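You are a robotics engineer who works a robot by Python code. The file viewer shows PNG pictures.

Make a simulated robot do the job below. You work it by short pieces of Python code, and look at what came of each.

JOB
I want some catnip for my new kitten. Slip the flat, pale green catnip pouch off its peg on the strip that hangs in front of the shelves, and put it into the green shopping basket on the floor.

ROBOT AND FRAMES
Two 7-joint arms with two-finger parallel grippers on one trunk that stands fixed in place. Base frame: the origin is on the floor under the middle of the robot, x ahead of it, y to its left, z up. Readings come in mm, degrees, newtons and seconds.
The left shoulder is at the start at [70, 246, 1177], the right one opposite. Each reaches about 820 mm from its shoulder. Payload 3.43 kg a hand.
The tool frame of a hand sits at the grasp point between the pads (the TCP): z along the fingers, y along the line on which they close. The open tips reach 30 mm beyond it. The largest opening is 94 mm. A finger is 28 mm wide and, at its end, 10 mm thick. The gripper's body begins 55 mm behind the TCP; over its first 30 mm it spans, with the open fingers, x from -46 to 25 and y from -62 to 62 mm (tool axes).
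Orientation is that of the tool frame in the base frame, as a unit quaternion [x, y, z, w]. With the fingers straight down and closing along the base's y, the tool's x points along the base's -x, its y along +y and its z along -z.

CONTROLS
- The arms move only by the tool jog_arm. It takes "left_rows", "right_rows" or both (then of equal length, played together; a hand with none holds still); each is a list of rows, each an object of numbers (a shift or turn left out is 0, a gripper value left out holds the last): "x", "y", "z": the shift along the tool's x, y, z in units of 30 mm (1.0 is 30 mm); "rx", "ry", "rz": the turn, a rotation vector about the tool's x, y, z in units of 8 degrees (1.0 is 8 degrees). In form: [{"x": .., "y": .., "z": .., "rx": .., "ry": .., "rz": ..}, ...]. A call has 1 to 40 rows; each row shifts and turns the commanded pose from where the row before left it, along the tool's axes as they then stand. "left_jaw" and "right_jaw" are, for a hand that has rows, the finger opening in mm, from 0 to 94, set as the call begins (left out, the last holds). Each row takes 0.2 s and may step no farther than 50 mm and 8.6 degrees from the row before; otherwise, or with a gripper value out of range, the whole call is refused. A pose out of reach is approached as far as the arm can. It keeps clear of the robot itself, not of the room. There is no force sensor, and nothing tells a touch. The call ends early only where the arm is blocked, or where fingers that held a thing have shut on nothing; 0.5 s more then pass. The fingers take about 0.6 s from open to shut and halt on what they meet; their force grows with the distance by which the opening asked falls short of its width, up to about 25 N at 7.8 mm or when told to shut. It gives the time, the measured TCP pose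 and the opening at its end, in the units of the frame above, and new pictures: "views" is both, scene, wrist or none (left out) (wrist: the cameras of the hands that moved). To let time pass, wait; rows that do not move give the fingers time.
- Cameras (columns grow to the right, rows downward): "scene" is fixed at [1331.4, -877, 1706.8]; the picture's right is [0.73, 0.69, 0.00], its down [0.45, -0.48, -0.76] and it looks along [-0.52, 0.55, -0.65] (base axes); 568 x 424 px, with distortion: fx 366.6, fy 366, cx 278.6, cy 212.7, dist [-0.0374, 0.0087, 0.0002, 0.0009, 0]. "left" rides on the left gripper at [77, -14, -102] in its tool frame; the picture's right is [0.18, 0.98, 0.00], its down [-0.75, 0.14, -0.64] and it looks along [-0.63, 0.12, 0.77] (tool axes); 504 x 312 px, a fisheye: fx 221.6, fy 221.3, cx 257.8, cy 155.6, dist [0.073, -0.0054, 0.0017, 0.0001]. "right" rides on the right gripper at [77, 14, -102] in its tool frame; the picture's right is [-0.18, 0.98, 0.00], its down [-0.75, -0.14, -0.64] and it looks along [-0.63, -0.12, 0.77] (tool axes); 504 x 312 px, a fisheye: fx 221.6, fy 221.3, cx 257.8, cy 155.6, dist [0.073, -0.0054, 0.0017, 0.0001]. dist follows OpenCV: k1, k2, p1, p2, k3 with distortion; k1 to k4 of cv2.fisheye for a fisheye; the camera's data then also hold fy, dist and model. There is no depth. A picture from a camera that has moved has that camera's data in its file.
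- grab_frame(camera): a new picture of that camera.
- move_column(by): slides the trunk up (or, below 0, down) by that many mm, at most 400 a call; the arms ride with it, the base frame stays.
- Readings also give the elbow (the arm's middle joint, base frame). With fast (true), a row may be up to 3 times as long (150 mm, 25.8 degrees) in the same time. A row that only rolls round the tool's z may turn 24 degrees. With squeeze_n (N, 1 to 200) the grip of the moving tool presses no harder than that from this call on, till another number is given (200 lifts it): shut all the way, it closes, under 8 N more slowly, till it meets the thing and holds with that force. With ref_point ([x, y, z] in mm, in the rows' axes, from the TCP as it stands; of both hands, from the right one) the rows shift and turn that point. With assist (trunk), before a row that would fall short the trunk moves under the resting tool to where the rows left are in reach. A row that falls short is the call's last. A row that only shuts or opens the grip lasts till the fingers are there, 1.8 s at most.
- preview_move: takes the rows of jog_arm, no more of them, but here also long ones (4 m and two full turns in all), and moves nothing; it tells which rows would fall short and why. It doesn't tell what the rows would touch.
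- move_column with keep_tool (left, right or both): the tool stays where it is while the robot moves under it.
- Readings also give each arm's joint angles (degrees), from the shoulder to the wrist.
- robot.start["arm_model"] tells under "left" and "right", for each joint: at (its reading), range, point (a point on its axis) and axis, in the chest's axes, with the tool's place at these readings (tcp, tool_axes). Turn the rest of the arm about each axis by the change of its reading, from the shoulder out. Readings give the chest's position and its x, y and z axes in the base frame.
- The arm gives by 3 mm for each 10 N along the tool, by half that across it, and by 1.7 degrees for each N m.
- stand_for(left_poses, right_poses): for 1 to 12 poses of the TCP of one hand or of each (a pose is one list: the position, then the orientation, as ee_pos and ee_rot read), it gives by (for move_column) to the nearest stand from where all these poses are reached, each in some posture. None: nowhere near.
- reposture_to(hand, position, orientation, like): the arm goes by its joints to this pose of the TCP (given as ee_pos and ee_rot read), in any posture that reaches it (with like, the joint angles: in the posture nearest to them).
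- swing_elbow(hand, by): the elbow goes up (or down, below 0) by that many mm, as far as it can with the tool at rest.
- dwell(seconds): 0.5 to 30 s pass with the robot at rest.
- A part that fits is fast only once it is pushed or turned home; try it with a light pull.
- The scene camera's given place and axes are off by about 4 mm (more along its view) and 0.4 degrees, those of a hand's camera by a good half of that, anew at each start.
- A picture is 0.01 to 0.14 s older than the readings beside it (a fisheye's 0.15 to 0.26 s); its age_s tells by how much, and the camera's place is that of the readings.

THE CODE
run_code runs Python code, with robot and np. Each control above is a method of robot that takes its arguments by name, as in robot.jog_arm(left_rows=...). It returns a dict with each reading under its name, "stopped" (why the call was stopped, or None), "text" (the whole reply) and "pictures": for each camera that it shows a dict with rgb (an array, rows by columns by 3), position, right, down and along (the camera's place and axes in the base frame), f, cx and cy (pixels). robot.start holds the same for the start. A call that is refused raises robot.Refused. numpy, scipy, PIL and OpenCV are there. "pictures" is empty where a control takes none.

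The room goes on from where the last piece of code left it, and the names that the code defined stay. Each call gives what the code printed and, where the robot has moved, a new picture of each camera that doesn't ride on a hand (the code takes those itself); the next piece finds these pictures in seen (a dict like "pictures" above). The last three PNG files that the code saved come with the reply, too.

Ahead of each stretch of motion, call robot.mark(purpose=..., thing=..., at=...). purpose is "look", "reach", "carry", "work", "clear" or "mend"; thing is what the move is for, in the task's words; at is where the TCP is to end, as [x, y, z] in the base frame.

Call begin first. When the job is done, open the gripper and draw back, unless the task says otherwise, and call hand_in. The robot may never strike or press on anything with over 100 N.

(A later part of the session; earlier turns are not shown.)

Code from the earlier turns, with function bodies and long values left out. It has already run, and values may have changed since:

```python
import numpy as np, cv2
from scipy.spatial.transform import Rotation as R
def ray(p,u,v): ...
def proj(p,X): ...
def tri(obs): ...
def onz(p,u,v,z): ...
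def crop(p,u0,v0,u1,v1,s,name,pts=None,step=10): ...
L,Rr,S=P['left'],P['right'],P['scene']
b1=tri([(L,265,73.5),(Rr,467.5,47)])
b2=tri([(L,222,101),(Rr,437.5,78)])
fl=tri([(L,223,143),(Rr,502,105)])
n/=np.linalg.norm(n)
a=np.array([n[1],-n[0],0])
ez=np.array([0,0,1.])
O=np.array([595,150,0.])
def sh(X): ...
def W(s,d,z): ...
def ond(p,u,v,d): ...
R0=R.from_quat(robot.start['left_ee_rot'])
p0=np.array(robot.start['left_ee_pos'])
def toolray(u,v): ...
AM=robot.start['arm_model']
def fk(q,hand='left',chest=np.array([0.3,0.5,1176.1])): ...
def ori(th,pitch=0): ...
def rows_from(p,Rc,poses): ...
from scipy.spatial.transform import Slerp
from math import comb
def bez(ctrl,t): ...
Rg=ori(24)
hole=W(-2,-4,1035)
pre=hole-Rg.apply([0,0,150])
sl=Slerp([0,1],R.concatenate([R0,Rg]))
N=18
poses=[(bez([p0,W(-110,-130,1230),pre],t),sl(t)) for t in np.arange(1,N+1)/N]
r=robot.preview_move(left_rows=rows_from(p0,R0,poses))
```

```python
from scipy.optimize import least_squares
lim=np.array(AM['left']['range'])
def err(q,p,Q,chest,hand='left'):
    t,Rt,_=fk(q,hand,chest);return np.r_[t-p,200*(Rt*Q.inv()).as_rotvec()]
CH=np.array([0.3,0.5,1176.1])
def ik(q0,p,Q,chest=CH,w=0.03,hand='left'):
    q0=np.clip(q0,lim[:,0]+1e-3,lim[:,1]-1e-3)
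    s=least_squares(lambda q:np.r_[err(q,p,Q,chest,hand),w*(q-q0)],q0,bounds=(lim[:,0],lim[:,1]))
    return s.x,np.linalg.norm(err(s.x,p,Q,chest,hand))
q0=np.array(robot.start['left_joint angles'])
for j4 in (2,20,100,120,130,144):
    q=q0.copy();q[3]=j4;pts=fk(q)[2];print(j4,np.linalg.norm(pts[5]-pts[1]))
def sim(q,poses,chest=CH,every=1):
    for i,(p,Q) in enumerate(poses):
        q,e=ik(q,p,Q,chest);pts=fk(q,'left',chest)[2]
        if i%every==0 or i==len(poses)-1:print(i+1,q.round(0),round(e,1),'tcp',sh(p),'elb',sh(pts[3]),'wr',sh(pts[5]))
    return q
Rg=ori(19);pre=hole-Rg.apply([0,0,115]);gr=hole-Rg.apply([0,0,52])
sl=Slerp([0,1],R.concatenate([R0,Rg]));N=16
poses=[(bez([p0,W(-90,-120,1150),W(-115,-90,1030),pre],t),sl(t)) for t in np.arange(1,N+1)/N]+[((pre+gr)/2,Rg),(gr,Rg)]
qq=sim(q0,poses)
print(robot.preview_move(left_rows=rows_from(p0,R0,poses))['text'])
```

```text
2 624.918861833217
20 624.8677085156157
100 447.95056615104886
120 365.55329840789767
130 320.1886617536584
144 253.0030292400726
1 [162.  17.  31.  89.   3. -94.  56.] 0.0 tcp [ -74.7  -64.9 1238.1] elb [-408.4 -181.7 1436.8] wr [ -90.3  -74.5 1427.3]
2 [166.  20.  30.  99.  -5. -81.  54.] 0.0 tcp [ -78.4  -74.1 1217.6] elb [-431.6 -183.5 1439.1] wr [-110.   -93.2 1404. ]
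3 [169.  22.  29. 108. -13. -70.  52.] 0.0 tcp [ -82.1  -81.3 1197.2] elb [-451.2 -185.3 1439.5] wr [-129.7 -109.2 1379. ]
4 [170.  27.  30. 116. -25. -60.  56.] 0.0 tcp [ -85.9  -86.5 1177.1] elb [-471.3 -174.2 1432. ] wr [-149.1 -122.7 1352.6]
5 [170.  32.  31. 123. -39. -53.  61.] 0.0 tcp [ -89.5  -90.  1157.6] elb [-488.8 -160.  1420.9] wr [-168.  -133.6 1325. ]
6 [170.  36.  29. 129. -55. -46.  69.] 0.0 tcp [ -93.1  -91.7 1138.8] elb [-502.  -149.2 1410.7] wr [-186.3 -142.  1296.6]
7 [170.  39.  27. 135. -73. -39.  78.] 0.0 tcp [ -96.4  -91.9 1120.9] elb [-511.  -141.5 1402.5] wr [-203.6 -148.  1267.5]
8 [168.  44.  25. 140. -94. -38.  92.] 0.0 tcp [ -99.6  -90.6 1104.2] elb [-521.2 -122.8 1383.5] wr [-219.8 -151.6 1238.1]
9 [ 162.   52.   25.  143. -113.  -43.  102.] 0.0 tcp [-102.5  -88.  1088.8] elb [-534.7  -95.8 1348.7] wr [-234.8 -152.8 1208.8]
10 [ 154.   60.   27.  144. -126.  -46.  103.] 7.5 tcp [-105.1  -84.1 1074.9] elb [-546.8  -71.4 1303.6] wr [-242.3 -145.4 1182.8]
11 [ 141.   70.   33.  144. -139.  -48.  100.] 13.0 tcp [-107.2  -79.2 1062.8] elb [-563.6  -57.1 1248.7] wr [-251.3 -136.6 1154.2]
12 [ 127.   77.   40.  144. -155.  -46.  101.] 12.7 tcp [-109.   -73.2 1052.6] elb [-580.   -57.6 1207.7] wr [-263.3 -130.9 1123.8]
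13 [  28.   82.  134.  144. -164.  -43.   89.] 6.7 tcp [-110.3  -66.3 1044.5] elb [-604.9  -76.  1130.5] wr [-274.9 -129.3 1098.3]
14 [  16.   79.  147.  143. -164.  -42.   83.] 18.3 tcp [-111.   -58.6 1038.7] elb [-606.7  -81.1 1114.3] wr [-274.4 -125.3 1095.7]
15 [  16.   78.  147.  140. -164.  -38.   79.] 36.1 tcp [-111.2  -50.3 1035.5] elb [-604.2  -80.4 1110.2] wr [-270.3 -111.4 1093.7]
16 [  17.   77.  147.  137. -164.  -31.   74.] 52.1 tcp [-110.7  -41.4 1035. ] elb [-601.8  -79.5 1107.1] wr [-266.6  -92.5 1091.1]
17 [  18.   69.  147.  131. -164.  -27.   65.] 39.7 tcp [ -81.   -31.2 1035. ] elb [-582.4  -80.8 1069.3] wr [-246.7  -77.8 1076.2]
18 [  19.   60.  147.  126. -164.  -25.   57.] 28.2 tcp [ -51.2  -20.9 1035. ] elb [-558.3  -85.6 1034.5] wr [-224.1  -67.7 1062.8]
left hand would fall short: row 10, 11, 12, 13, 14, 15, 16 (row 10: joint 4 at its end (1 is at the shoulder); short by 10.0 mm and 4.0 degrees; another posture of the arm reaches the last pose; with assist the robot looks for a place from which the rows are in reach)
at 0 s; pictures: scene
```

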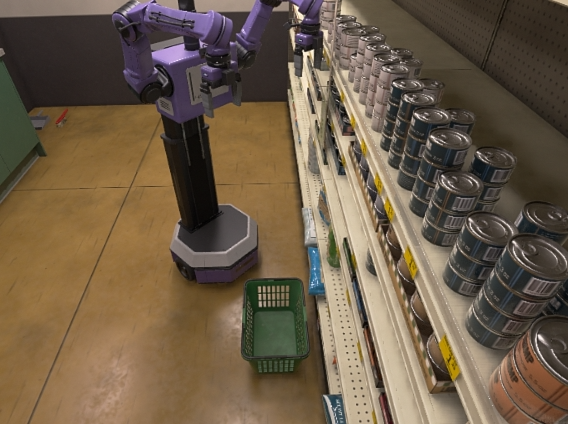

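```python
Rg=ori(19);pre=hole-Rg.apply([0,0,100]);gr=hole-Rg.apply([0,0,52])
rng=np.random.default_rng(0);sols=[]
for k in range(60):
    q,e=ik(rng.uniform(lim[:,0],lim[:,1]),pre,Rg,w=0.002)
    if e<1: sols.append((q,fk(q)[2][3]))
sols.sort(key=lambda s:-s[1][2])
for q,e in sols:print(q.round(0),sh(e),e.round(0))
sl=Slerp([0,1],R.concatenate([R0,Rg]));N=16
poses=[(bez([p0,W(-50,-130,1170),W(-80,-110,1010),pre],t),sl(t)) for t in np.arange(1,N+1)/N]+[((pre+gr)/2,Rg),(gr,Rg)]
qq=sim(q0,poses)
print(robot.preview_move(left_rows=rows_from(p0,R0,poses))['text'])
```

```text
[ 135.  -13.  -10.  134. -164. -118. -125.] [-237.3 -192.6 1355. ] [ 291.  185. 1355.]
[ 138.   26.    0.  134.  164.  -91. -166.] [-389.2  -80.  1350.6] [ 266.  373. 1351.]
[ 138.   26.    0.  134.  164.  -91. -166.] [-389.2  -80.  1350.6] [ 266.  373. 1351.]
[134. -17. -11. 134. -62. 120. -22.] [-225.8 -205.2 1349.4] [ 290.  168. 1349.]
[138.  28.   1. 134. -70.  89. -41.] [-398.2  -75.7 1347.1] [ 263.  382. 1347.]
[ 138.   31.    2.  135.  160.  -86. -172.] [-412.7  -69.1 1340.4] [ 257.  397. 1340.]
[ 138.   31.    2.  135.  160.  -86. -172.] [-412.7  -69.1 1340.4] [ 257.  397. 1340.]
[138.  32.   2. 134. -70.  86. -43.] [-416.2  -67.7 1338.7] [ 256.  401. 1339.]
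[133. -23. -13. 134. -60. 122. -18.] [-207.5 -227.1 1337.5] [ 288.  140. 1338.]
[136.  48.   7. 135. 151. -73. 172.] [-479.6  -47.3 1297.2] [ 226.  460. 1297.]
[136.  48.   7. 135. 151. -73. 172.] [-479.6  -47.3 1297.2] [ 226.  460. 1297.]
[125.  70.  23. 134. -67.  54. -58.] [-553.6  -45.3 1216.7] [ 176.  515. 1217.]
[ -64.  105. -147.  134.  -65.   49.  -61.] [-567.7  -49.6 1194.5] [ 163.  522. 1194.]
[ -66.  104. -144.  135.  141.  -48.  144.] [-570.1  -50.5 1190.2] [ 161.  523. 1190.]
[ -66.  104. -144.  135.  141.  -48.  144.] [-570.1  -50.5 1190.2] [ 161.  523. 1190.]
[ -66.  104. -144.  135.  141.  -48.  144.] [-570.1  -50.5 1190.2] [ 161.  523. 1190.]
[ -66.  104. -145.  134.  -65.   48.  -61.] [-570.2  -50.6 1190.1] [ 161.  523. 1190.]
[112.  76.  38. 135. 141. -48. 143.] [-572.1  -51.4 1186.5] [ 159.  524. 1187.]
[107.  78.  43. 134. -64.  46. -63.] [-575.8  -53.2 1179.9] [ 155.  525. 1180.]
[ 86.  81.  65. 134. -62.  42. -66.] [-586.2  -59.9 1158.2] [ 143.  528. 1158.]
[ 77.  81.  74. 134. 140. -41. 134.] [-588.9  -62.1 1151.9] [ 139.  528. 1152.]
[ 68.  81.  83. 134. -60.  40. -68.] [-591.2  -64.2 1146.2] [ 136.  529. 1146.]
[ 66.  81.  85. 134. -60.  40. -69.] [-591.8  -64.7 1144.8] [ 136.  529. 1145.]
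[ 57.  81.  95. 134. 140. -39. 130.] [-594.   -67.  1138.8] [ 132.  529. 1139.]
[ 56.  81.  96. 134. -59.  38. -70.] [-594.3  -67.3 1138. ] [ 132.  529. 1138.]
[ 42.  81. 111. 134. -58.  37. -72.] [-597.6  -71.3 1128.3] [ 127.  528. 1128.]
[ 37.  81. 115. 134. 141. -36. 126.] [-598.7  -72.7 1125.1] [ 125.  528. 1125.]
[ 22.  79. 131. 134. -55.  34. -76.] [-602.8  -79.3 1110.6] [ 117.  526. 1111.]
[  7.  75. 147. 134. 145. -30. 113.] [-607.6  -90.5 1088.4] [ 106.  522. 1088.]
[  7.  75. 147. 134. 145. -30. 113.] [-607.6  -90.5 1088.4] [ 106.  522. 1088.]
[  7.  75. 147. 134. 145. -30. 113.] [-607.6  -90.5 1088.4] [ 106.  522. 1088.]
[ 170.  121.  -13.  134.  -23.   20. -116.] [-609.3 -136.9 1017.5] [  72.  491. 1018.]
[ 170.  121.  -13.  134.  -23.   20. -116.] [-609.3 -136.9 1017.5] [  72.  491. 1018.]
[ 170.  121.  -13.  134.  -23.   20. -116.] [-609.3 -136.9 1017.5] [  72.  491. 1018.]
[ 170.  121.  -13.  134.  -23.   20. -116.] [-609.3 -136.9 1017.5] [  72.  491. 1018.]
[ 168.  126.  -10.  134.  -11.   19. -131.] [-605.6 -152.7  998.3] [ 63. 477. 998.]
[165. 147.  -2. 135.  30.  25. 171.] [-571.1 -222.7  933.2] [ 37. 403. 933.]
[165. 147.  -2. 135.  30.  25. 171.] [-571.1 -222.7  933.2] [ 37. 403. 933.]
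1 [162.  16.  31.  88.   4. -94.  57.] 0.0 tcp [ -67.7  -66.8 1241.2] elb [-401.7 -183.  1436.7] wr [ -83.3  -76.4 1430.3]
2 [165.  18.  31.  96.  -3. -82.  54.] 0.0 tcp [ -65.5  -77.8 1222.5] elb [-419.4 -186.  1439.8] wr [ -97.1  -96.8 1408.9]
3 [167.  20.  31. 104. -11. -70.  53.] 0.0 tcp [ -64.2  -86.7 1202.9] elb [-434.3 -188.9 1441.6] wr [-111.8 -114.6 1384.7]
4 [170.  21.  30. 112. -19. -58.  52.] 0.0 tcp [ -63.8  -93.5 1182.8] elb [-445.8 -193.  1443.2] wr [-127.1 -129.6 1358.2]
5 [170.  23.  30. 119. -31. -48.  56.] 0.0 tcp [ -64.3  -98.3 1162.4] elb [-457.2 -186.  1439.4] wr [-142.8 -141.9 1329.9]
6 [170.  25.  29. 125. -47. -39.  64.] 0.0 tcp [ -65.5 -101.1 1142.3] elb [-464.8 -179.3 1435.4] wr [-158.7 -151.4 1300.1]
7 [170.  26.  27. 131. -67. -30.  76.] 0.0 tcp [ -67.3 -102.1 1122.8] elb [-466.4 -177.2 1434.2] wr [-174.5 -158.2 1269.3]
8 [166.  31.  27. 136. -96. -31.  98.] 0.0 tcp [ -69.7 -101.3 1104.2] elb [-474.4 -148.1 1416.1] wr [-189.9 -162.2 1238.1]
9 [ 159.   40.   29.  140. -117.  -40.  112.] 0.0 tcp [ -72.5  -98.7 1086.9] elb [-486.9 -107.2 1380.3] wr [-204.8 -163.5 1206.9]
10 [ 151.   48.   30.  142. -133.  -46.  119.] 0.0 tcp [ -75.7  -94.4 1071.4] elb [-498.   -78.3 1343.3] wr [-218.9 -162.  1176.3]
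11 [ 144.   54.   29.  144. -148.  -50.  123.] 0.0 tcp [ -79.1  -88.4 1057.9] elb [-509.9  -59.5 1307.7] wr [-232.  -157.8 1146.8]
12 [ 138.   60.   28.  144. -162.  -52.  126.] 0.0 tcp [ -82.6  -80.9 1046.9] elb [-522.8  -49.1 1275.8] wr [-243.9 -151.  1119. ]
13 [  46.   76.  116.  143. -164.  -50.   92.] 1.1 tcp [ -86.2  -71.9 1038.8] elb [-579.   -61.3 1120.3] wr [-254.  -141.5 1094.6]
14 [  15.   70.  147.  141. -164.  -44.   77.] 12.6 tcp [ -89.8  -61.5 1033.8] elb [-590.4  -84.  1074. ] wr [-257.6 -127.2 1084.7]
15 [  16.   72.  147.  138. -164.  -37.   74.] 30.4 tcp [ -93.3  -49.7 1032.4] elb [-592.1  -81.7 1081.9] wr [-257.3 -108.6 1084.4]
16 [  18.   73.  147.  134. -164.  -29.   69.] 46.1 tcp [ -96.6  -36.6 1035. ] elb [-593.1  -79.7 1088.8] wr [-257.4  -84.9 1083.9]
17 [  18.   67.  147.  130. -164.  -27.   63.] 36.8 tcp [ -73.9  -28.7 1035. ] elb [-577.1  -81.7 1060.7] wr [-241.5  -75.1 1072.8]
18 [  19.   60.  147.  126. -164.  -25.   57.] 28.2 tcp [ -51.2  -20.9 1035. ] elb [-558.3  -85.6 1034.5] wr [-224.1  -67.7 1062.8]
left hand would fall short: row 13, 14, 15, 16 (row 13: joint 4, 5 at its end (1 is at the shoulder); short by 5.0 mm and 2.0 degrees; another posture of the arm reaches the last pose; with assist the robot looks for a place from which the rows are in reach)
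at 0 s; pictures: scene
```

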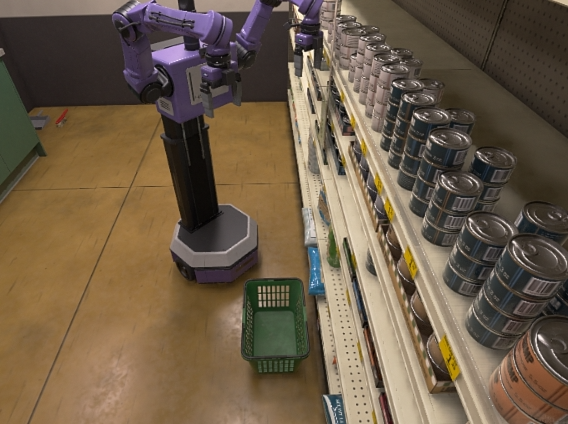

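```python
import itertools
def box(x,y,z,k=4):return np.array(list(itertools.product(np.linspace(*x,k),np.linspace(*y,k),np.linspace(*z,k))))
def hand_pts(w):
    h=w/2
    return {'fing':np.r_[box((-14,14),(h,h+10),(0,30)),box((-14,14),(-h-10,-h),(0,30)),box((-18,18),(h,h+16),(-65,0)),box((-18,18),(-h-16,-h),(-65,0))],
     'body':box((-46,25),(-50,50),(-135,-55)),'cam':box((25,100),(-40,15),(-130,-85))}
pouch=np.array([W(s,-3,z) for s in np.linspace(-51,48,12) for z in np.linspace(970,1166,20)])
pegs=np.array([W(-3,d,z) for d in np.linspace(-34,8,8) for z in (1210,1265,1320,1375,1430)])
from scipy.spatial.distance import cdist
def clear(p,Q,w):
    H={k:Q.apply(v)+p for k,v in hand_pts(w).items()};A=np.vstack(list(H.values()))
    return {**{k:float(sh(v)[:,1].max().round(0)) for k,v in H.items()},'pouch':round(cdist(A,pouch).min()),'peg':round(cdist(A,pegs).min())}
Rp=ori(24);pre=W(-112,-58,1040)
qp,e=ik(np.array([137,0,-6,134,-66,110,-30.]),pre,Rp,w=0.005);print(qp,e)
for t in np.linspace(0,1,16):
    q=q0+(qp-q0)*t;p,Q,pts=fk(q)
    u=(pre-p0)/np.linalg.norm(pre-p0);dev=np.linalg.norm((p-p0)-u*((p-p0)@u))
    print(round(t,2),'tcp',sh(p),round(dev),'elb',sh(pts[3]),'wr',sh(pts[5]),clear(p,Q,94))
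crop(S,100,0,340,130,5,'a.png',step=20)
```

```text
[138.974  -0.715  -3.019 141.239 -61.068 113.84  -36.096] 0.0001428999835531584
0.0 tcp [ -71.2  -52.7 1257.5] 1 elb [-382.2 -178.6 1431.2] wr [ -71.3  -52.8 1447.5] {'fing': 4.0, 'body': 15.0, 'cam': -60.0, 'pouch': 76, 'peg': 22}
0.07 tcp [ -48.5  -47.9 1219.4] 30 elb [-375.1 -176.6 1428.5] wr [ -64.6  -50.3 1408.7] {'fing': 9.0, 'body': 19.0, 'cam': -57.0, 'pouch': 29, 'peg': 15}
0.13 tcp [ -29.1  -40.3 1182.9] 57 elb [-368.1 -174.7 1425.7] wr [ -61.8  -48.7 1369.9] {'fing': 16.0, 'body': 25.0, 'cam': -52.0, 'pouch': 5, 'peg': 7}
0.2 tcp [ -13.3  -31.4 1149. ] 81 elb [-361.2 -172.8 1422.7] wr [ -62.9  -48.2 1331.6] {'fing': 26.0, 'body': 31.0, 'cam': -46.0, 'pouch': 4, 'peg': 2}
0.27 tcp [  -1.2  -22.6 1118.2] 100 elb [-354.3 -171.  1419.6] wr [ -67.7  -48.9 1294.2] {'fing': 36.0, 'body': 37.0, 'cam': -40.0, 'pouch': 1, 'peg': 5}
0.33 tcp [   7.3  -15.2 1091.2] 115 elb [-347.6 -169.3 1416.2] wr [ -76.1  -50.7 1258.2] {'fing': 45.0, 'body': 41.0, 'cam': -34.0, 'pouch': 5, 'peg': 3}
0.4 tcp [  12.2  -10.2 1068.3] 126 elb [-341.  -167.7 1412.7] wr [ -87.7  -53.7 1223.9] {'fing': 51.0, 'body': 42.0, 'cam': -30.0, 'pouch': 2, 'peg': 18}
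0.47 tcp [  13.5   -8.4 1049.6] 131 elb [-334.4 -166.2 1409.1] wr [-102.4  -58.  1191.8] {'fing': 55.0, 'body': 40.0, 'cam': -29.0, 'pouch': 3, 'peg': 40}
0.53 tcp [  11.2   -9.9 1035.2] 131 elb [-328.  -164.8 1405.3] wr [-119.8  -63.6 1162. ] {'fing': 54.0, 'body': 36.0, 'cam': -29.0, 'pouch': 4, 'peg': 68}
0.6 tcp [   5.1  -14.5 1025.2] 126 elb [-321.7 -163.4 1401.3] wr [-139.5  -70.4 1135. ] {'fing': 50.0, 'body': 28.0, 'cam': -32.0, 'pouch': 4, 'peg': 96}
0.67 tcp [  -4.7  -21.7 1019.3] 115 elb [-315.5 -162.2 1397.3] wr [-161.2  -78.4 1111. ] {'fing': 43.0, 'body': 18.0, 'cam': -38.0, 'pouch': 11, 'peg': 120}
0.73 tcp [ -18.5  -30.5 1017.5] 100 elb [-309.3 -161.  1393.1] wr [-184.5  -87.6 1090.1] {'fing': 34.0, 'body': 6.0, 'cam': -45.0, 'pouch': 11, 'peg': 137}
0.8 tcp [ -36.2  -39.7 1019.3] 80 elb [-303.3 -160.  1388.7] wr [-209.   -98.  1072.5] {'fing': 25.0, 'body': -6.0, 'cam': -53.0, 'pouch': 8, 'peg': 151}
0.87 tcp [ -57.8  -48.  1024.2] 57 elb [-297.4 -159.1 1384.3] wr [-234.3 -109.4 1058.2] {'fing': 16.0, 'body': -17.0, 'cam': -62.0, 'pouch': 7, 'peg': 167}
0.93 tcp [ -83.1  -54.4 1031.4] 30 elb [-291.7 -158.3 1379.7] wr [-260.  -121.9 1047.4] {'fing': 10.0, 'body': -27.0, 'cam': -71.0, 'pouch': 20, 'peg': 180}
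1.0 tcp [-112.  -58. 1040.] 0 elb [-286.  -157.6 1375.1] wr [-285.6 -135.3 1040. ] {'fing': 6.0, 'body': -35.0, 'cam': -79.0, 'pouch': 53, 'peg': 177}
at 0 s; pictures: a.png
```

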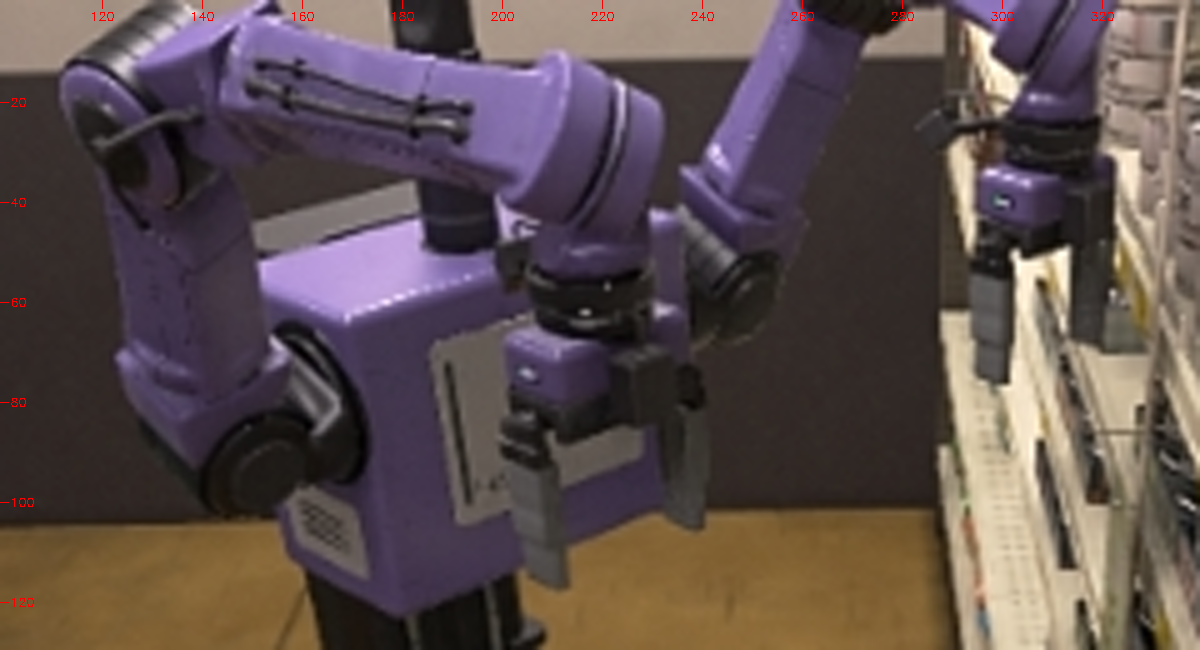

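```python
def hand_pts(w):
    h=w/2
    return {'fing':np.r_[box((-14,14),(h,h+10),(0,30)),box((-14,14),(-h-10,-h),(0,30)),box((-18,18),(h,h+16),(-65,0)),box((-18,18),(-h-16,-h),(-65,0))],
     'body':np.r_[box((-25,25),(-49,49),(-110,-55)),box((-46,-25),(-22,22),(-110,-55)),np.array([[46*np.cos(t),46*np.sin(t),z] for t in np.linspace(0,6.28,16) for z in (-110,-140)])],'cam':box((25,100),(-40,15),(-130,-85))}
def jl(qa,qb,chest=CH,N=11,w=94):
    pa=fk(qa,'left',chest)[0];pb=fk(qb,'left',chest)[0]
    for t in np.linspace(0,1,N):
        q=qa+(qb-qa)*t;p,Q,pts=fk(q,'left',chest)
        u=(pb-pa)/np.linalg.norm(pb-pa);dev=np.linalg.norm((p-pa)-u*((p-pa)@u))
        print(round(t,2),'tcp',sh(p),round(dev),'elb',sh(pts[3]),'wr',sh(pts[5]),clear(p,Q,w))
for B,RB in [(W(-75,-170,1045),ori(5,25)),(W(-70,-200,1045),ori(0,30))]:
    qB,e=ik(np.array([145,-5,5,134,-66,60,-30.]),B,RB,w=0.005);print(qB,e)
    jl(q0,qB)
print('three-part')
A,RA=W(-80,-125,1190),Slerp([0,1],R.concatenate([R0,ori(19)]))(0.3)
qA,e=ik(q0,A,RA);print(qA,e)
B,RB=W(-85,-105,1040),ori(18,15)
qB,e=ik(np.array([145,0,0,134,-66,80,-30.]),B,RB,w=0.005);print(qB,e)
jl(qA,qB,w=56)
```

```text
[159.723  -0.861  10.811 144.    -53.317  57.804  -6.135] 19.25337991227293
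0.0 tcp [ -71.2  -52.7 1257.5] 0 elb [-382.2 -178.6 1431.2] wr [ -71.3  -52.8 1447.5] {'fing': 4.0, 'body': -1.0, 'cam': -60.0, 'pouch': 76, 'peg': 22}
0.1 tcp [ -49.7  -55.3 1217.5] 25 elb [-377.6 -182.9 1432.3] wr [ -64.9  -63.3 1406.7] {'fing': 2.0, 'body': -5.0, 'cam': -66.0, 'pouch': 30, 'peg': 12}
0.2 tcp [ -32.6  -55.2 1179.5] 48 elb [-373.2 -187.2 1433.3] wr [ -64.5  -73.6 1365.9] {'fing': 3.0, 'body': -8.0, 'cam': -70.0, 'pouch': 6, 'peg': 7}
0.3 tcp [ -19.9  -54.8 1144.8] 68 elb [-368.8 -191.6 1434.2] wr [ -69.8  -83.8 1325.9] {'fing': 5.0, 'body': -10.0, 'cam': -72.0, 'pouch': 2, 'peg': 3}
0.4 tcp [ -11.6  -56.5 1114.4] 81 elb [-364.4 -196.  1435. ] wr [ -80.5  -94.1 1287.4] {'fing': 5.0, 'body': -14.0, 'cam': -74.0, 'pouch': 2, 'peg': 13}
0.5 tcp [  -7.6  -62.1 1088.8] 88 elb [-360.1 -200.5 1435.7] wr [ -96.4 -104.6 1251.3] {'fing': 1.0, 'body': -21.0, 'cam': -79.0, 'pouch': 3, 'peg': 33}
0.6 tcp [  -8.2  -73.  1068.1] 87 elb [-355.9 -205.1 1436.3] wr [-116.8 -115.6 1218.1] {'fing': -9.0, 'body': -32.0, 'cam': -86.0, 'pouch': 7, 'peg': 59}
0.7 tcp [ -13.8  -89.4 1052.7] 77 elb [-351.7 -209.7 1436.8] wr [-141.3 -127.1 1188.5] {'fing': -25.0, 'body': -48.0, 'cam': -98.0, 'pouch': 23, 'peg': 87}
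0.8 tcp [ -24.5 -110.6 1042.9] 58 elb [-347.6 -214.3 1437.1] wr [-169.1 -139.5 1162.7] {'fing': -46.0, 'body': -68.0, 'cam': -112.0, 'pouch': 44, 'peg': 117}
0.9 tcp [ -40.4 -135.1 1039.1] 32 elb [-343.5 -219.  1437.4] wr [-199.6 -152.9 1141.3] {'fing': -71.0, 'body': -90.0, 'cam': -130.0, 'pouch': 68, 'peg': 145}
1.0 tcp [ -61.3 -160.5 1041.5] 0 elb [-339.5 -223.8 1437.5] wr [-232.1 -167.4 1124.4] {'fing': -97.0, 'body': -113.0, 'cam': -150.0, 'pouch': 94, 'peg': 172}
[166.241 -10.497  14.815 144.    -57.989  54.144   8.604] 18.867118036676782
0.0 tcp [ -71.2  -52.7 1257.5] 0 elb [-382.2 -178.6 1431.2] wr [ -71.3  -52.8 1447.5] {'fing': 4.0, 'body': -1.0, 'cam': -60.0, 'pouch': 76, 'peg': 22}
0.1 tcp [ -48.1  -59.4 1221.8] 25 elb [-376.  -188.3 1434.5] wr [ -61.8  -72.2 1410.9] {'fing': -3.0, 'body': -11.0, 'cam': -72.0, 'pouch': 35, 'peg': 15}
0.2 tcp [ -29.3  -62.8 1187.8] 48 elb [-369.9 -198.3 1437.4] wr [ -58.5  -89.9 1373.6] {'fing': -5.0, 'body': -18.0, 'cam': -81.0, 'pouch': 8, 'peg': 12}
0.3 tcp [ -14.7  -65.4 1156.7] 67 elb [-364.  -208.4 1439.9] wr [ -61.4 -106.  1336.4] {'fing': -7.0, 'body': -25.0, 'cam': -88.0, 'pouch': 5, 'peg': 15}
0.4 tcp [  -4.5  -69.9 1129.2] 81 elb [-358.2 -218.6 1442. ] wr [ -70.1 -120.3 1300.2] {'fing': -8.0, 'body': -32.0, 'cam': -94.0, 'pouch': 8, 'peg': 14}
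0.5 tcp [   1.2  -78.2 1105.2] 89 elb [-352.5 -229.  1443.6] wr [ -84.2 -133.1 1265.8] {'fing': -15.0, 'body': -42.0, 'cam': -100.0, 'pouch': 13, 'peg': 33}
0.6 tcp [   1.8  -91.9 1084.8] 88 elb [-347.  -239.5 1444.7] wr [-103.4 -144.5 1234. ] {'fing': -27.0, 'body': -55.0, 'cam': -109.0, 'pouch': 24, 'peg': 59}
0.7 tcp [  -3.3 -111.1 1067.8] 78 elb [-341.6 -250.1 1445.3] wr [-127.  -155.  1205.2] {'fing': -47.0, 'body': -72.0, 'cam': -121.0, 'pouch': 44, 'peg': 88}
0.8 tcp [ -14.8 -135.3 1054.6] 60 elb [-336.3 -260.7 1445.5] wr [-154.4 -164.8 1180.1] {'fing': -72.0, 'body': -94.0, 'cam': -136.0, 'pouch': 69, 'peg': 119}
0.9 tcp [ -32.5 -163.  1046. ] 33 elb [-331.1 -271.4 1445.2] wr [-184.9 -174.5 1158.9] {'fing': -100.0, 'body': -117.0, 'cam': -154.0, 'pouch': 97, 'peg': 150}
1.0 tcp [ -56.  -192.  1042.8] 0 elb [-326.1 -282.1 1444.5] wr [-217.9 -184.4 1142. ] {'fing': -126.0, 'body': -139.0, 'cam': -172.0, 'pouch': 126, 'peg': 179}
three-part
[170.     31.217  38.551 120.514 -33.172 -61.095  66.955] 0.04788893264348142
[147.344  25.629   9.708 144.    -44.506  68.169 -41.44 ] 7.358922459110489
0.0 tcp [ -80. -125. 1190.] 0 elb [-484.7 -166.2 1425.4] wr [-155.5 -167.2 1359.2] {'fing': -80.0, 'body': -84.0, 'cam': -147.0, 'pouch': 83, 'peg': 100}
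0.1 tcp [ -64.  -134.5 1160.9] 21 elb [-476.1 -159.5 1423. ] wr [-154.5 -157.4 1326.5] {'fing': -88.0, 'body': -87.0, 'cam': -145.0, 'pouch': 88, 'peg': 93}
0.2 tcp [ -50.9 -142.7 1136.2] 39 elb [-467.6 -152.9 1420.2] wr [-156.4 -149.7 1294. ] {'fing': -95.0, 'body': -90.0, 'cam': -144.0, 'pouch': 93, 'peg': 89}
0.3 tcp [ -40.7 -148.7 1115.4] 53 elb [-459.2 -146.4 1416.8] wr [-161.1 -143.9 1262.3] {'fing': -100.0, 'body': -91.0, 'cam': -142.0, 'pouch': 92, 'peg': 93}
0.4 tcp [ -33.7 -151.8 1098.2] 62 elb [-451.  -139.9 1413.1] wr [-168.5 -140.1 1231.6] {'fing': -100.0, 'body': -90.0, 'cam': -139.0, 'pouch': 92, 'peg': 102}
0.5 tcp [ -30.2 -151.6 1084. ] 66 elb [-443.  -133.7 1408.9] wr [-178.3 -138.3 1202.3] {'fing': -100.0, 'body': -90.0, 'cam': -137.0, 'pouch': 92, 'peg': 111}
0.6 tcp [ -30.6 -147.7 1072.2] 64 elb [-435.2 -127.5 1404.2] wr [-190.4 -138.4 1174.6] {'fing': -97.0, 'body': -88.0, 'cam': -134.0, 'pouch': 90, 'peg': 121}
0.7 tcp [ -35.4 -140.2 1062.2] 57 elb [-427.5 -121.5 1399.2] wr [-204.4 -140.2 1149. ] {'fing': -93.0, 'body': -86.0, 'cam': -132.0, 'pouch': 88, 'peg': 131}
0.8 tcp [ -45.  -129.5 1053.3] 44 elb [-420.1 -115.7 1393.8] wr [-220.1 -143.8 1125.5] {'fing': -83.0, 'body': -81.0, 'cam': -126.0, 'pouch': 80, 'peg': 143}
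0.9 tcp [ -59.7 -116.1 1045.2] 25 elb [-412.8 -110.1 1388.1] wr [-237.2 -148.9 1104.5] {'fing': -71.0, 'body': -74.0, 'cam': -120.0, 'pouch': 69, 'peg': 159}
1.0 tcp [ -80.1 -100.8 1037.5] 0 elb [-405.8 -104.7 1382. ] wr [-255.5 -155.4 1086. ] {'fing': -55.0, 'body': -68.0, 'cam': -113.0, 'pouch': 53, 'peg': 177}
at 0 s; pictures: none, as the robot has not moved
```

```python
ST=dict(robot.start)
def upd(r):
    global ST
    ST.update({k:v for k,v in r.items() if k!='pictures'})
    p,Q=cur()
    print('stopped',r.get('stopped'),'t',r.get('t'),'tcp',sh(p),'grip',ST['left_grip_width'],'q',ST['left_joint angles'],'elb',sh(ST['left_elbow']),'chest',ST['chest position'])
    return r
def cur():return np.array(ST['left_ee_pos'],float),R.from_quat(ST['left_ee_rot'])
A,RA=W(-65,-105,1200),Slerp([0,1],R.concatenate([R0,ori(19)]))(0.27)
sl=Slerp([0,1],R.concatenate([R0,RA]));N=5
poses=[(bez([p0,W(-70,-95,1245),A],t),sl(t)) for t in np.arange(1,N+1)/N]
for p,Q in poses:print(clear(p,Q,94))
rows=rows_from(p0,R0,poses)
pv=robot.preview_move(left_rows=rows)['text'];print(pv)
B,RB=W(-75,-82,1035),ori(18,8)
if 'would fall short: row' not in pv:
    robot.mark(purpose='reach',thing='catnip pouch',at=[float(x) for x in A])
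    r=upd(robot.jog_arm(left_rows=rows,left_jaw=58))
    LA=robot.grab_frame(camera='left')['pictures']['left']
    crop(LA,0,0,504,312,2,'a.png',step=50)
    qA=np.array(ST['left_joint angles']);ch=np.array(ST['chest position'])
    qB,e=ik(np.array([140,-5,-3,134,-66,100,-30.]),B,RB,chest=ch,w=0.005);print(qB,e)
    jl(qA,qB,ch,w=58)
```

```text
{'fing': -12.0, 'body': -19.0, 'cam': -80.0, 'pouch': 73, 'peg': 33}
{'fing': -24.0, 'body': -34.0, 'cam': -95.0, 'pouch': 68, 'peg': 48}
{'fing': -33.0, 'body': -46.0, 'cam': -108.0, 'pouch': 63, 'peg': 61}
{'fing': -41.0, 'body': -56.0, 'cam': -118.0, 'pouch': 57, 'peg': 68}
{'fing': -46.0, 'body': -63.0, 'cam': -126.0, 'pouch': 53, 'peg': 73}
every row is in reach
stopped None t 1.6 tcp [ -63.3 -104.1 1200. ] grip 58.2 q [164.8, 30.0, 40.1, 112.7, -29.7, -66.4, 64.4] elb [-465.  -153.8 1423.1] chest [0.3, 0.9, 1176.3]
[144.086  -3.685   2.108 139.901 -52.779  94.553 -25.153] 0.00032307399273707777
0.0 tcp [ -64.5 -103.7 1198.9] 0 elb [-464.9 -154.  1421.6] wr [-133.  -142.1 1371.9] {'fing': -58.0, 'body': -62.0, 'cam': -124.0, 'pouch': 59, 'peg': 72}
0.1 tcp [ -40.4 -113.5 1160.4] 30 elb [-446.5 -155.3 1423.9] wr [-124.8 -139.1 1328.7] {'fing': -66.0, 'body': -67.0, 'cam': -126.0, 'pouch': 64, 'peg': 62}
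0.2 tcp [ -22.  -121.  1126.1] 54 elb [-427.9 -156.9 1425. ] wr [-122.7 -136.7 1286.5] {'fing': -73.0, 'body': -71.0, 'cam': -128.0, 'pouch': 69, 'peg': 59}
0.3 tcp [  -9.3 -125.9 1096.5] 71 elb [-409.4 -158.8 1424.8] wr [-126.1 -135.  1246.1] {'fing': -78.0, 'body': -74.0, 'cam': -128.0, 'pouch': 71, 'peg': 71}
0.4 tcp [  -2.4 -128.1 1071.9] 81 elb [-391.  -161.  1423.5] wr [-134.6 -133.9 1208.3] {'fing': -80.0, 'body': -75.0, 'cam': -128.0, 'pouch': 72, 'peg': 86}
0.5 tcp [  -1.1 -127.4 1052.6] 84 elb [-372.7 -163.5 1420.9] wr [-147.5 -133.5 1173.7] {'fing': -79.0, 'body': -74.0, 'cam': -126.0, 'pouch': 71, 'peg': 104}
0.6 tcp [  -5.4 -123.7 1038.8] 80 elb [-354.7 -166.5 1417.3] wr [-164.1 -133.7 1142.7] {'fing': -75.0, 'body': -72.0, 'cam': -122.0, 'pouch': 69, 'peg': 123}
0.7 tcp [ -15.1 -117.1 1030.3] 69 elb [-337.  -169.9 1412.6] wr [-183.9 -134.5 1115.9] {'fing': -69.0, 'body': -68.0, 'cam': -117.0, 'pouch': 66, 'peg': 139}
0.8 tcp [ -30.1 -107.7 1027. ] 52 elb [-319.7 -173.8 1407. ] wr [-205.9 -135.8 1093.3] {'fing': -60.0, 'body': -63.0, 'cam': -111.0, 'pouch': 58, 'peg': 151}
0.9 tcp [ -50.1  -95.8 1028.7] 29 elb [-303.  -178.2 1400.4] wr [-229.5 -137.7 1075.2] {'fing': -50.0, 'body': -57.0, 'cam': -103.0, 'pouch': 47, 'peg': 163}
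1.0 tcp [ -75.  -82. 1035.] 0 elb [-286.9 -183.2 1392.9] wr [-253.9 -140.1 1061.5] {'fing': -35.0, 'body': -51.0, 'cam': -95.0, 'pouch': 33, 'peg': 173}
at 2 s; pictures: scene, a.png
```

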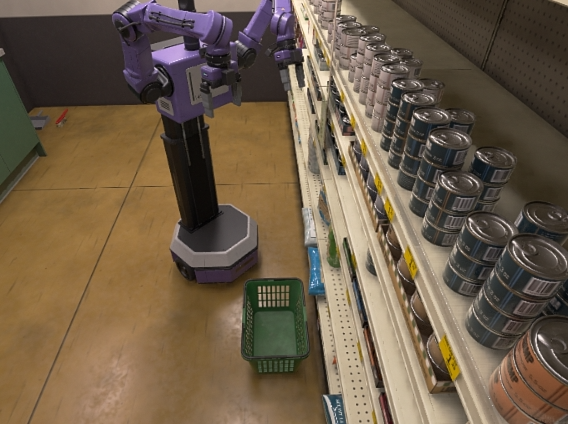

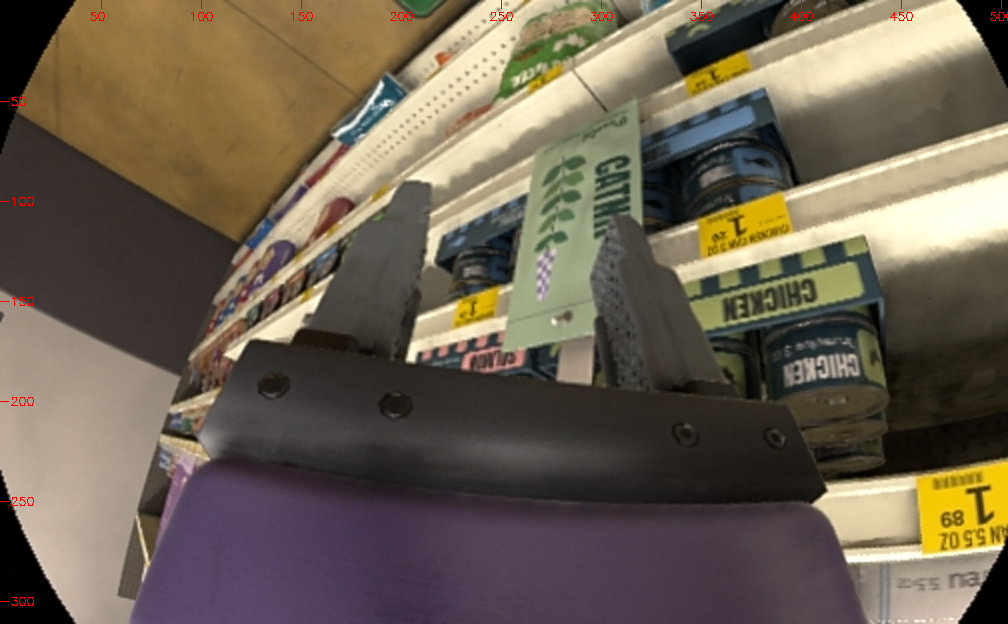

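```python
def avg(cam,k=6):
    ps=[robot.grab_frame(camera=cam)['pictures'][cam] for i in range(k)]
    p=dict(ps[-1]);p['rgb']=np.mean([q['rgb'] for q in ps],0).astype(np.uint8);return p
LA=avg('left',3)
crop(LA,240,40,330,195,7,'a.png')
crop(LA,262,140,302,180,22,'b.png',step=5)
qB,e=ik(np.array([143,10,5,134,-55,85,-33.]),B,RB,chest=ch,w=0.005);print(qB,e)
jl(qA,qB,ch,w=58)
```

```text
[143.196  10.651   5.004 139.899 -54.062  87.131 -33.953] 5.480455167287048e-05
0.0 tcp [ -64.5 -103.7 1198.9] 0 elb [-464.9 -154.  1421.6] wr [-133.  -142.1 1371.9] {'fing': -58.0, 'body': -62.0, 'cam': -124.0, 'pouch': 59, 'peg': 72}
0.1 tcp [ -42.6 -111.4 1163.7] 27 elb [-451.5 -151.2 1421. ] wr [-128.2 -135.5 1331.5] {'fing': -64.0, 'body': -64.0, 'cam': -123.0, 'pouch': 61, 'peg': 63}
0.2 tcp [ -25.3 -117.7 1132.7] 49 elb [-438.2 -148.5 1419.8] wr [-128.2 -130.4 1291.9] {'fing': -70.0, 'body': -66.0, 'cam': -122.0, 'pouch': 66, 'peg': 56}
0.3 tcp [ -12.9 -122.2 1106.3] 65 elb [-425.  -145.9 1417.8] wr [-132.7 -126.8 1253.6] {'fing': -74.0, 'body': -68.0, 'cam': -122.0, 'pouch': 66, 'peg': 65}
0.4 tcp [  -5.5 -124.5 1084.3] 75 elb [-411.9 -143.4 1415.2] wr [-141.2 -124.7 1217.3] {'fing': -76.0, 'body': -70.0, 'cam': -120.0, 'pouch': 67, 'peg': 78}
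0.5 tcp [  -3.5 -124.4 1066.7] 79 elb [-398.9 -141.1 1411.9] wr [-153.5 -124.  1183.3] {'fing': -76.0, 'body': -70.0, 'cam': -119.0, 'pouch': 67, 'peg': 95}
0.6 tcp [  -6.7 -121.4 1053.4] 76 elb [-386.  -139.1 1408. ] wr [-169.1 -124.8 1152.1] {'fing': -73.0, 'body': -68.0, 'cam': -116.0, 'pouch': 65, 'peg': 112}
0.7 tcp [ -15.5 -115.6 1044. ] 67 elb [-373.4 -137.2 1403.5] wr [-187.4 -126.9 1124.1] {'fing': -68.0, 'body': -65.0, 'cam': -112.0, 'pouch': 64, 'peg': 128}
0.8 tcp [ -29.7 -106.9 1038.2] 51 elb [-360.9 -135.6 1398.5] wr [-208.  -130.2 1099.6] {'fing': -60.0, 'body': -61.0, 'cam': -107.0, 'pouch': 57, 'peg': 142}
0.9 tcp [ -49.6  -95.6 1035.3] 29 elb [-348.7 -134.2 1392.9] wr [-230.4 -134.7 1078.7] {'fing': -50.0, 'body': -56.0, 'cam': -102.0, 'pouch': 47, 'peg': 159}
1.0 tcp [ -75.  -82. 1035.] 0 elb [-336.8 -133.2 1386.8] wr [-253.9 -140.1 1061.5] {'fing': -35.0, 'body': -51.0, 'cam': -95.0, 'pouch': 33, 'peg': 173}
at 2 s; pictures: a.png, b.png
```

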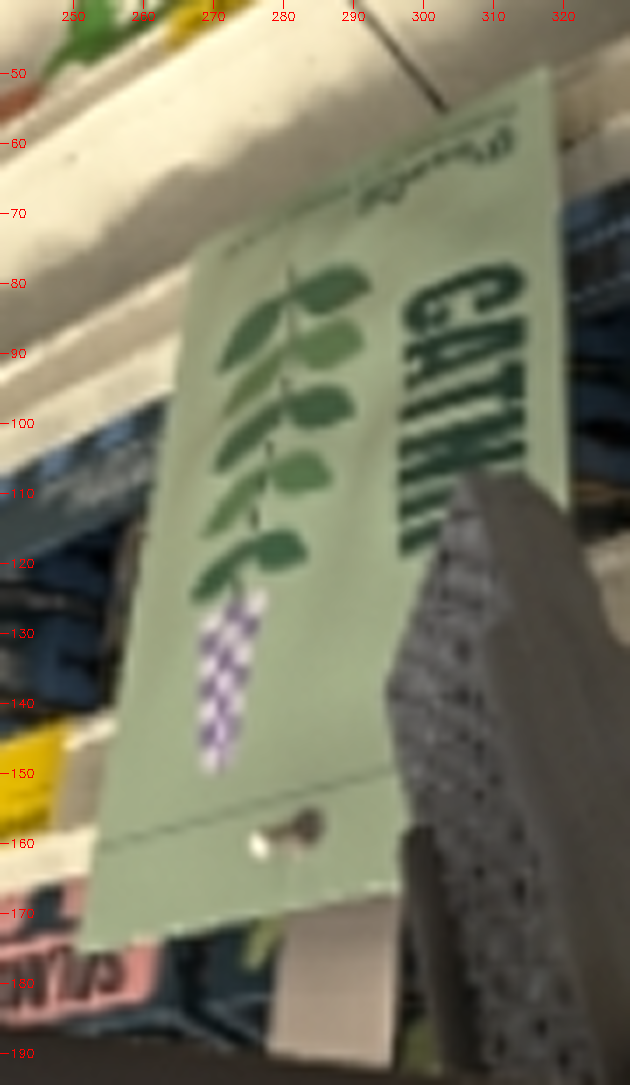

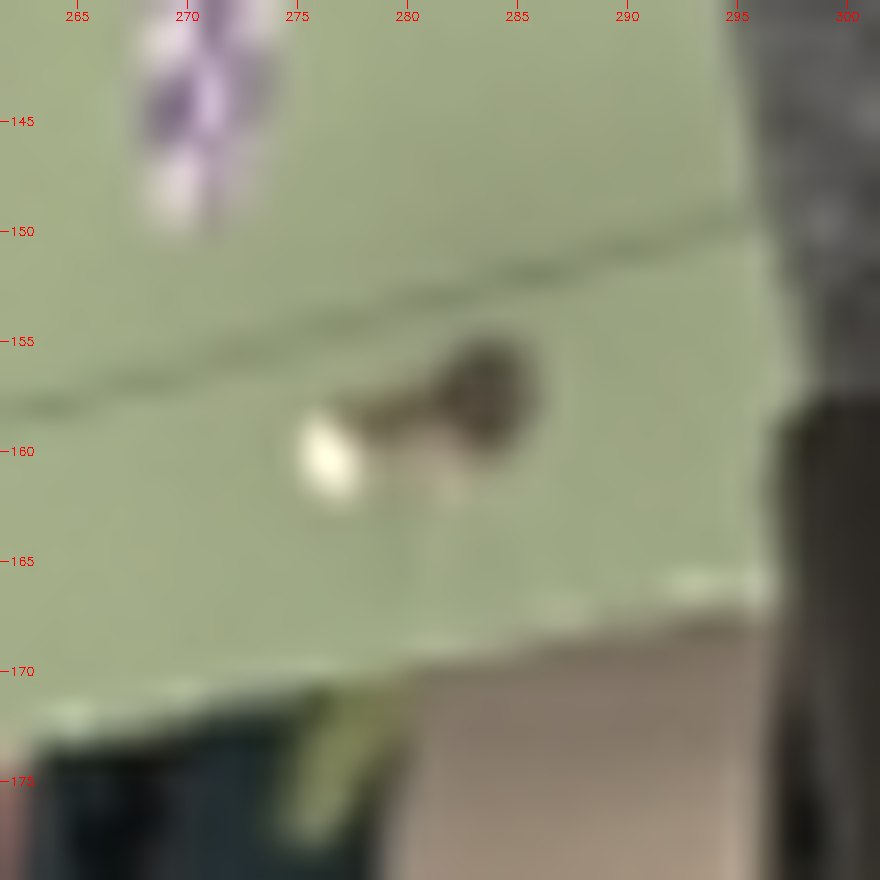

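```python
for nm,o in [('botL',[(L,265,73.5),(LA,317.5,48.5),(Rr,467.5,47)]),('botR',[(L,222,101),(LA,267.5,75),(Rr,437.5,78)]),('botL2',[(L,265,73.5),(LA,317.5,48.5)]),('botR2',[(L,222,101),(LA,267.5,75)]),('topR',[(L,203.5,168),(LA,251,175.5)]),('hole',[(L,235,144.3),(LA,282.7,158)]),('tip',[(L,228.5,142.5),(LA,276.4,160.3)]),('flower',[(L,223,143),(LA,270.5,149)]),('tag',[(L,326,84),(LA,391,96.5)])]:
    X=tri(o);print(nm,X,sh(X[0]))
robot.mark(purpose='reach',thing='catnip pouch',at=[float(x) for x in B])
r=upd(robot.reposture_to(hand='left',position=[float(x) for x in B],orientation=[float(x) for x in RB.as_quat()],like=[float(x) for x in qB]))
print(r['text'])
LB=avg('left',4)
crop(LB,0,0,504,312,2,'a.png',step=50)
```

```text
botL (array([559.7, 183.4, 975.8]), [2.5, 2.2, 2.9]) [-48.6  -2.  975.8]
botR (array([628.9, 114. , 975.3]), [2.9, 1.4, 2.7]) [ 49.4  -0.9 975.3]
botL2 (array([558.1, 183.1, 975.8]), [1.9, 1.9]) [-49.5  -3.3 975.8]
botR2 (array([623.1, 114.3, 981.2]), [1.5, 1.5]) [ 45.2  -4.8 981.2]
topR (array([ 627.2,  115.6, 1160.4]), [0.3, 0.3]) [  47.1   -1.  1160.4]
hole (array([ 594.7,  150. , 1145.5]), [0.7, 0.7]) [  -0.2   -0.2 1145.5]
tip (array([ 587.4,  142.3, 1153.4]), [0.5, 0.5]) [   0.2  -10.8 1153.4]
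flower (array([ 608.1,  134.7, 1128.8]), [0.5, 0.5]) [  20.1   -1.3 1128.8]
tag (array([ 516.3,  252.1, 1092.9]), [1.2, 1.2]) [-128.    14.9 1092.9]
stopped None t 5.0 tcp [ -77.1  -82.7 1034.7] grip 58.2 q [143.1, 10.4, 4.7, 139.9, -54.5, 87.6, -34.0] elb [-332.2 -135.8 1388.2] chest [0.2, 0.5, 1176.0]
t: 5.0
left_ee_pos: [482.0, 147.5, 1034.7]
left_ee_rot: [0.182, 0.732, -0.157, 0.637]
left_grip_width: 58.2
left_joint angles: [143.1, 10.4, 4.7, 139.9, -54.5, 87.6, -34.0]
left_elbow: [265.9, 293.1, 1388.2]
right_ee_pos: [529.8, -251.7, 1261.4]
right_ee_rot: [0.0, 1.0, 0.0, 0.001]
right_grip_width: 93.8
right_joint angles: [159.0, 12.5, 14.5, 73.7, 129.2, 107.3, 155.8]
right_elbow: [197.2, -303.2, 1433.3]
trunk travel left (down, up): [-757.0, 83.0]
chest position: [0.2, 0.5, 1176.0]
chest axes: [[1.0, 0.0, -0.0001], [0.0, 1.0, 0.0], [0.0001, 0.0, 1.0]]
at 5 s; pictures: scene, a.png
```

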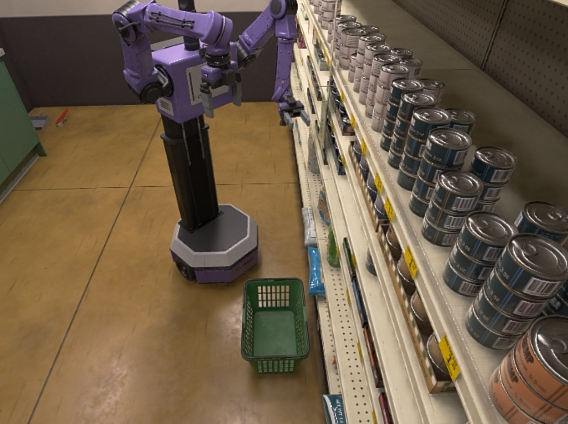

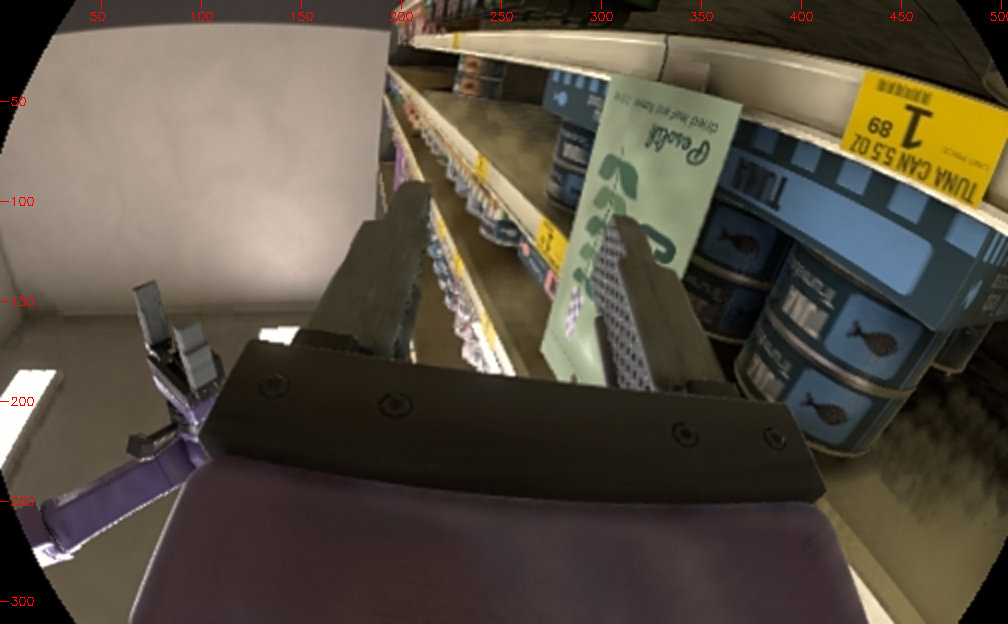

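```python
crop(LB,260,20,504,240,4,'a.png',step=20)
crop(LA,300,20,420,130,8,'b.png',step=10)
crop(LB,262,150,312,200,16,'c.png',step=5)
for nm,o in [('botL',[(L,265,73.5),(LA,317.5,48.5),(LB,371,52)]),('botR',[(L,222,101),(LA,267.5,75),(LB,305.5,36.5)]),('topR',[(L,203.5,168),(LA,251,175.5),(LB,270,173.5)])]:
    X=tri(o);print(nm,X,sh(X[0]))
```

```text
botL (array([562.2, 185.7, 967.3]), [1.7, 3.4, 2.8]) [-48.5   1.4 967.3]
botR (array([632. , 115. , 968.8]), [2.5, 3.3, 3.2]) [ 50.9   2.1 968.8]
topR (array([ 633.1,  115.6, 1156.6]), [1.6, 1.6, 1.3]) [  51.2    3.3 1156.6]
at 5 s; pictures: a.png, b.png, c.png
```

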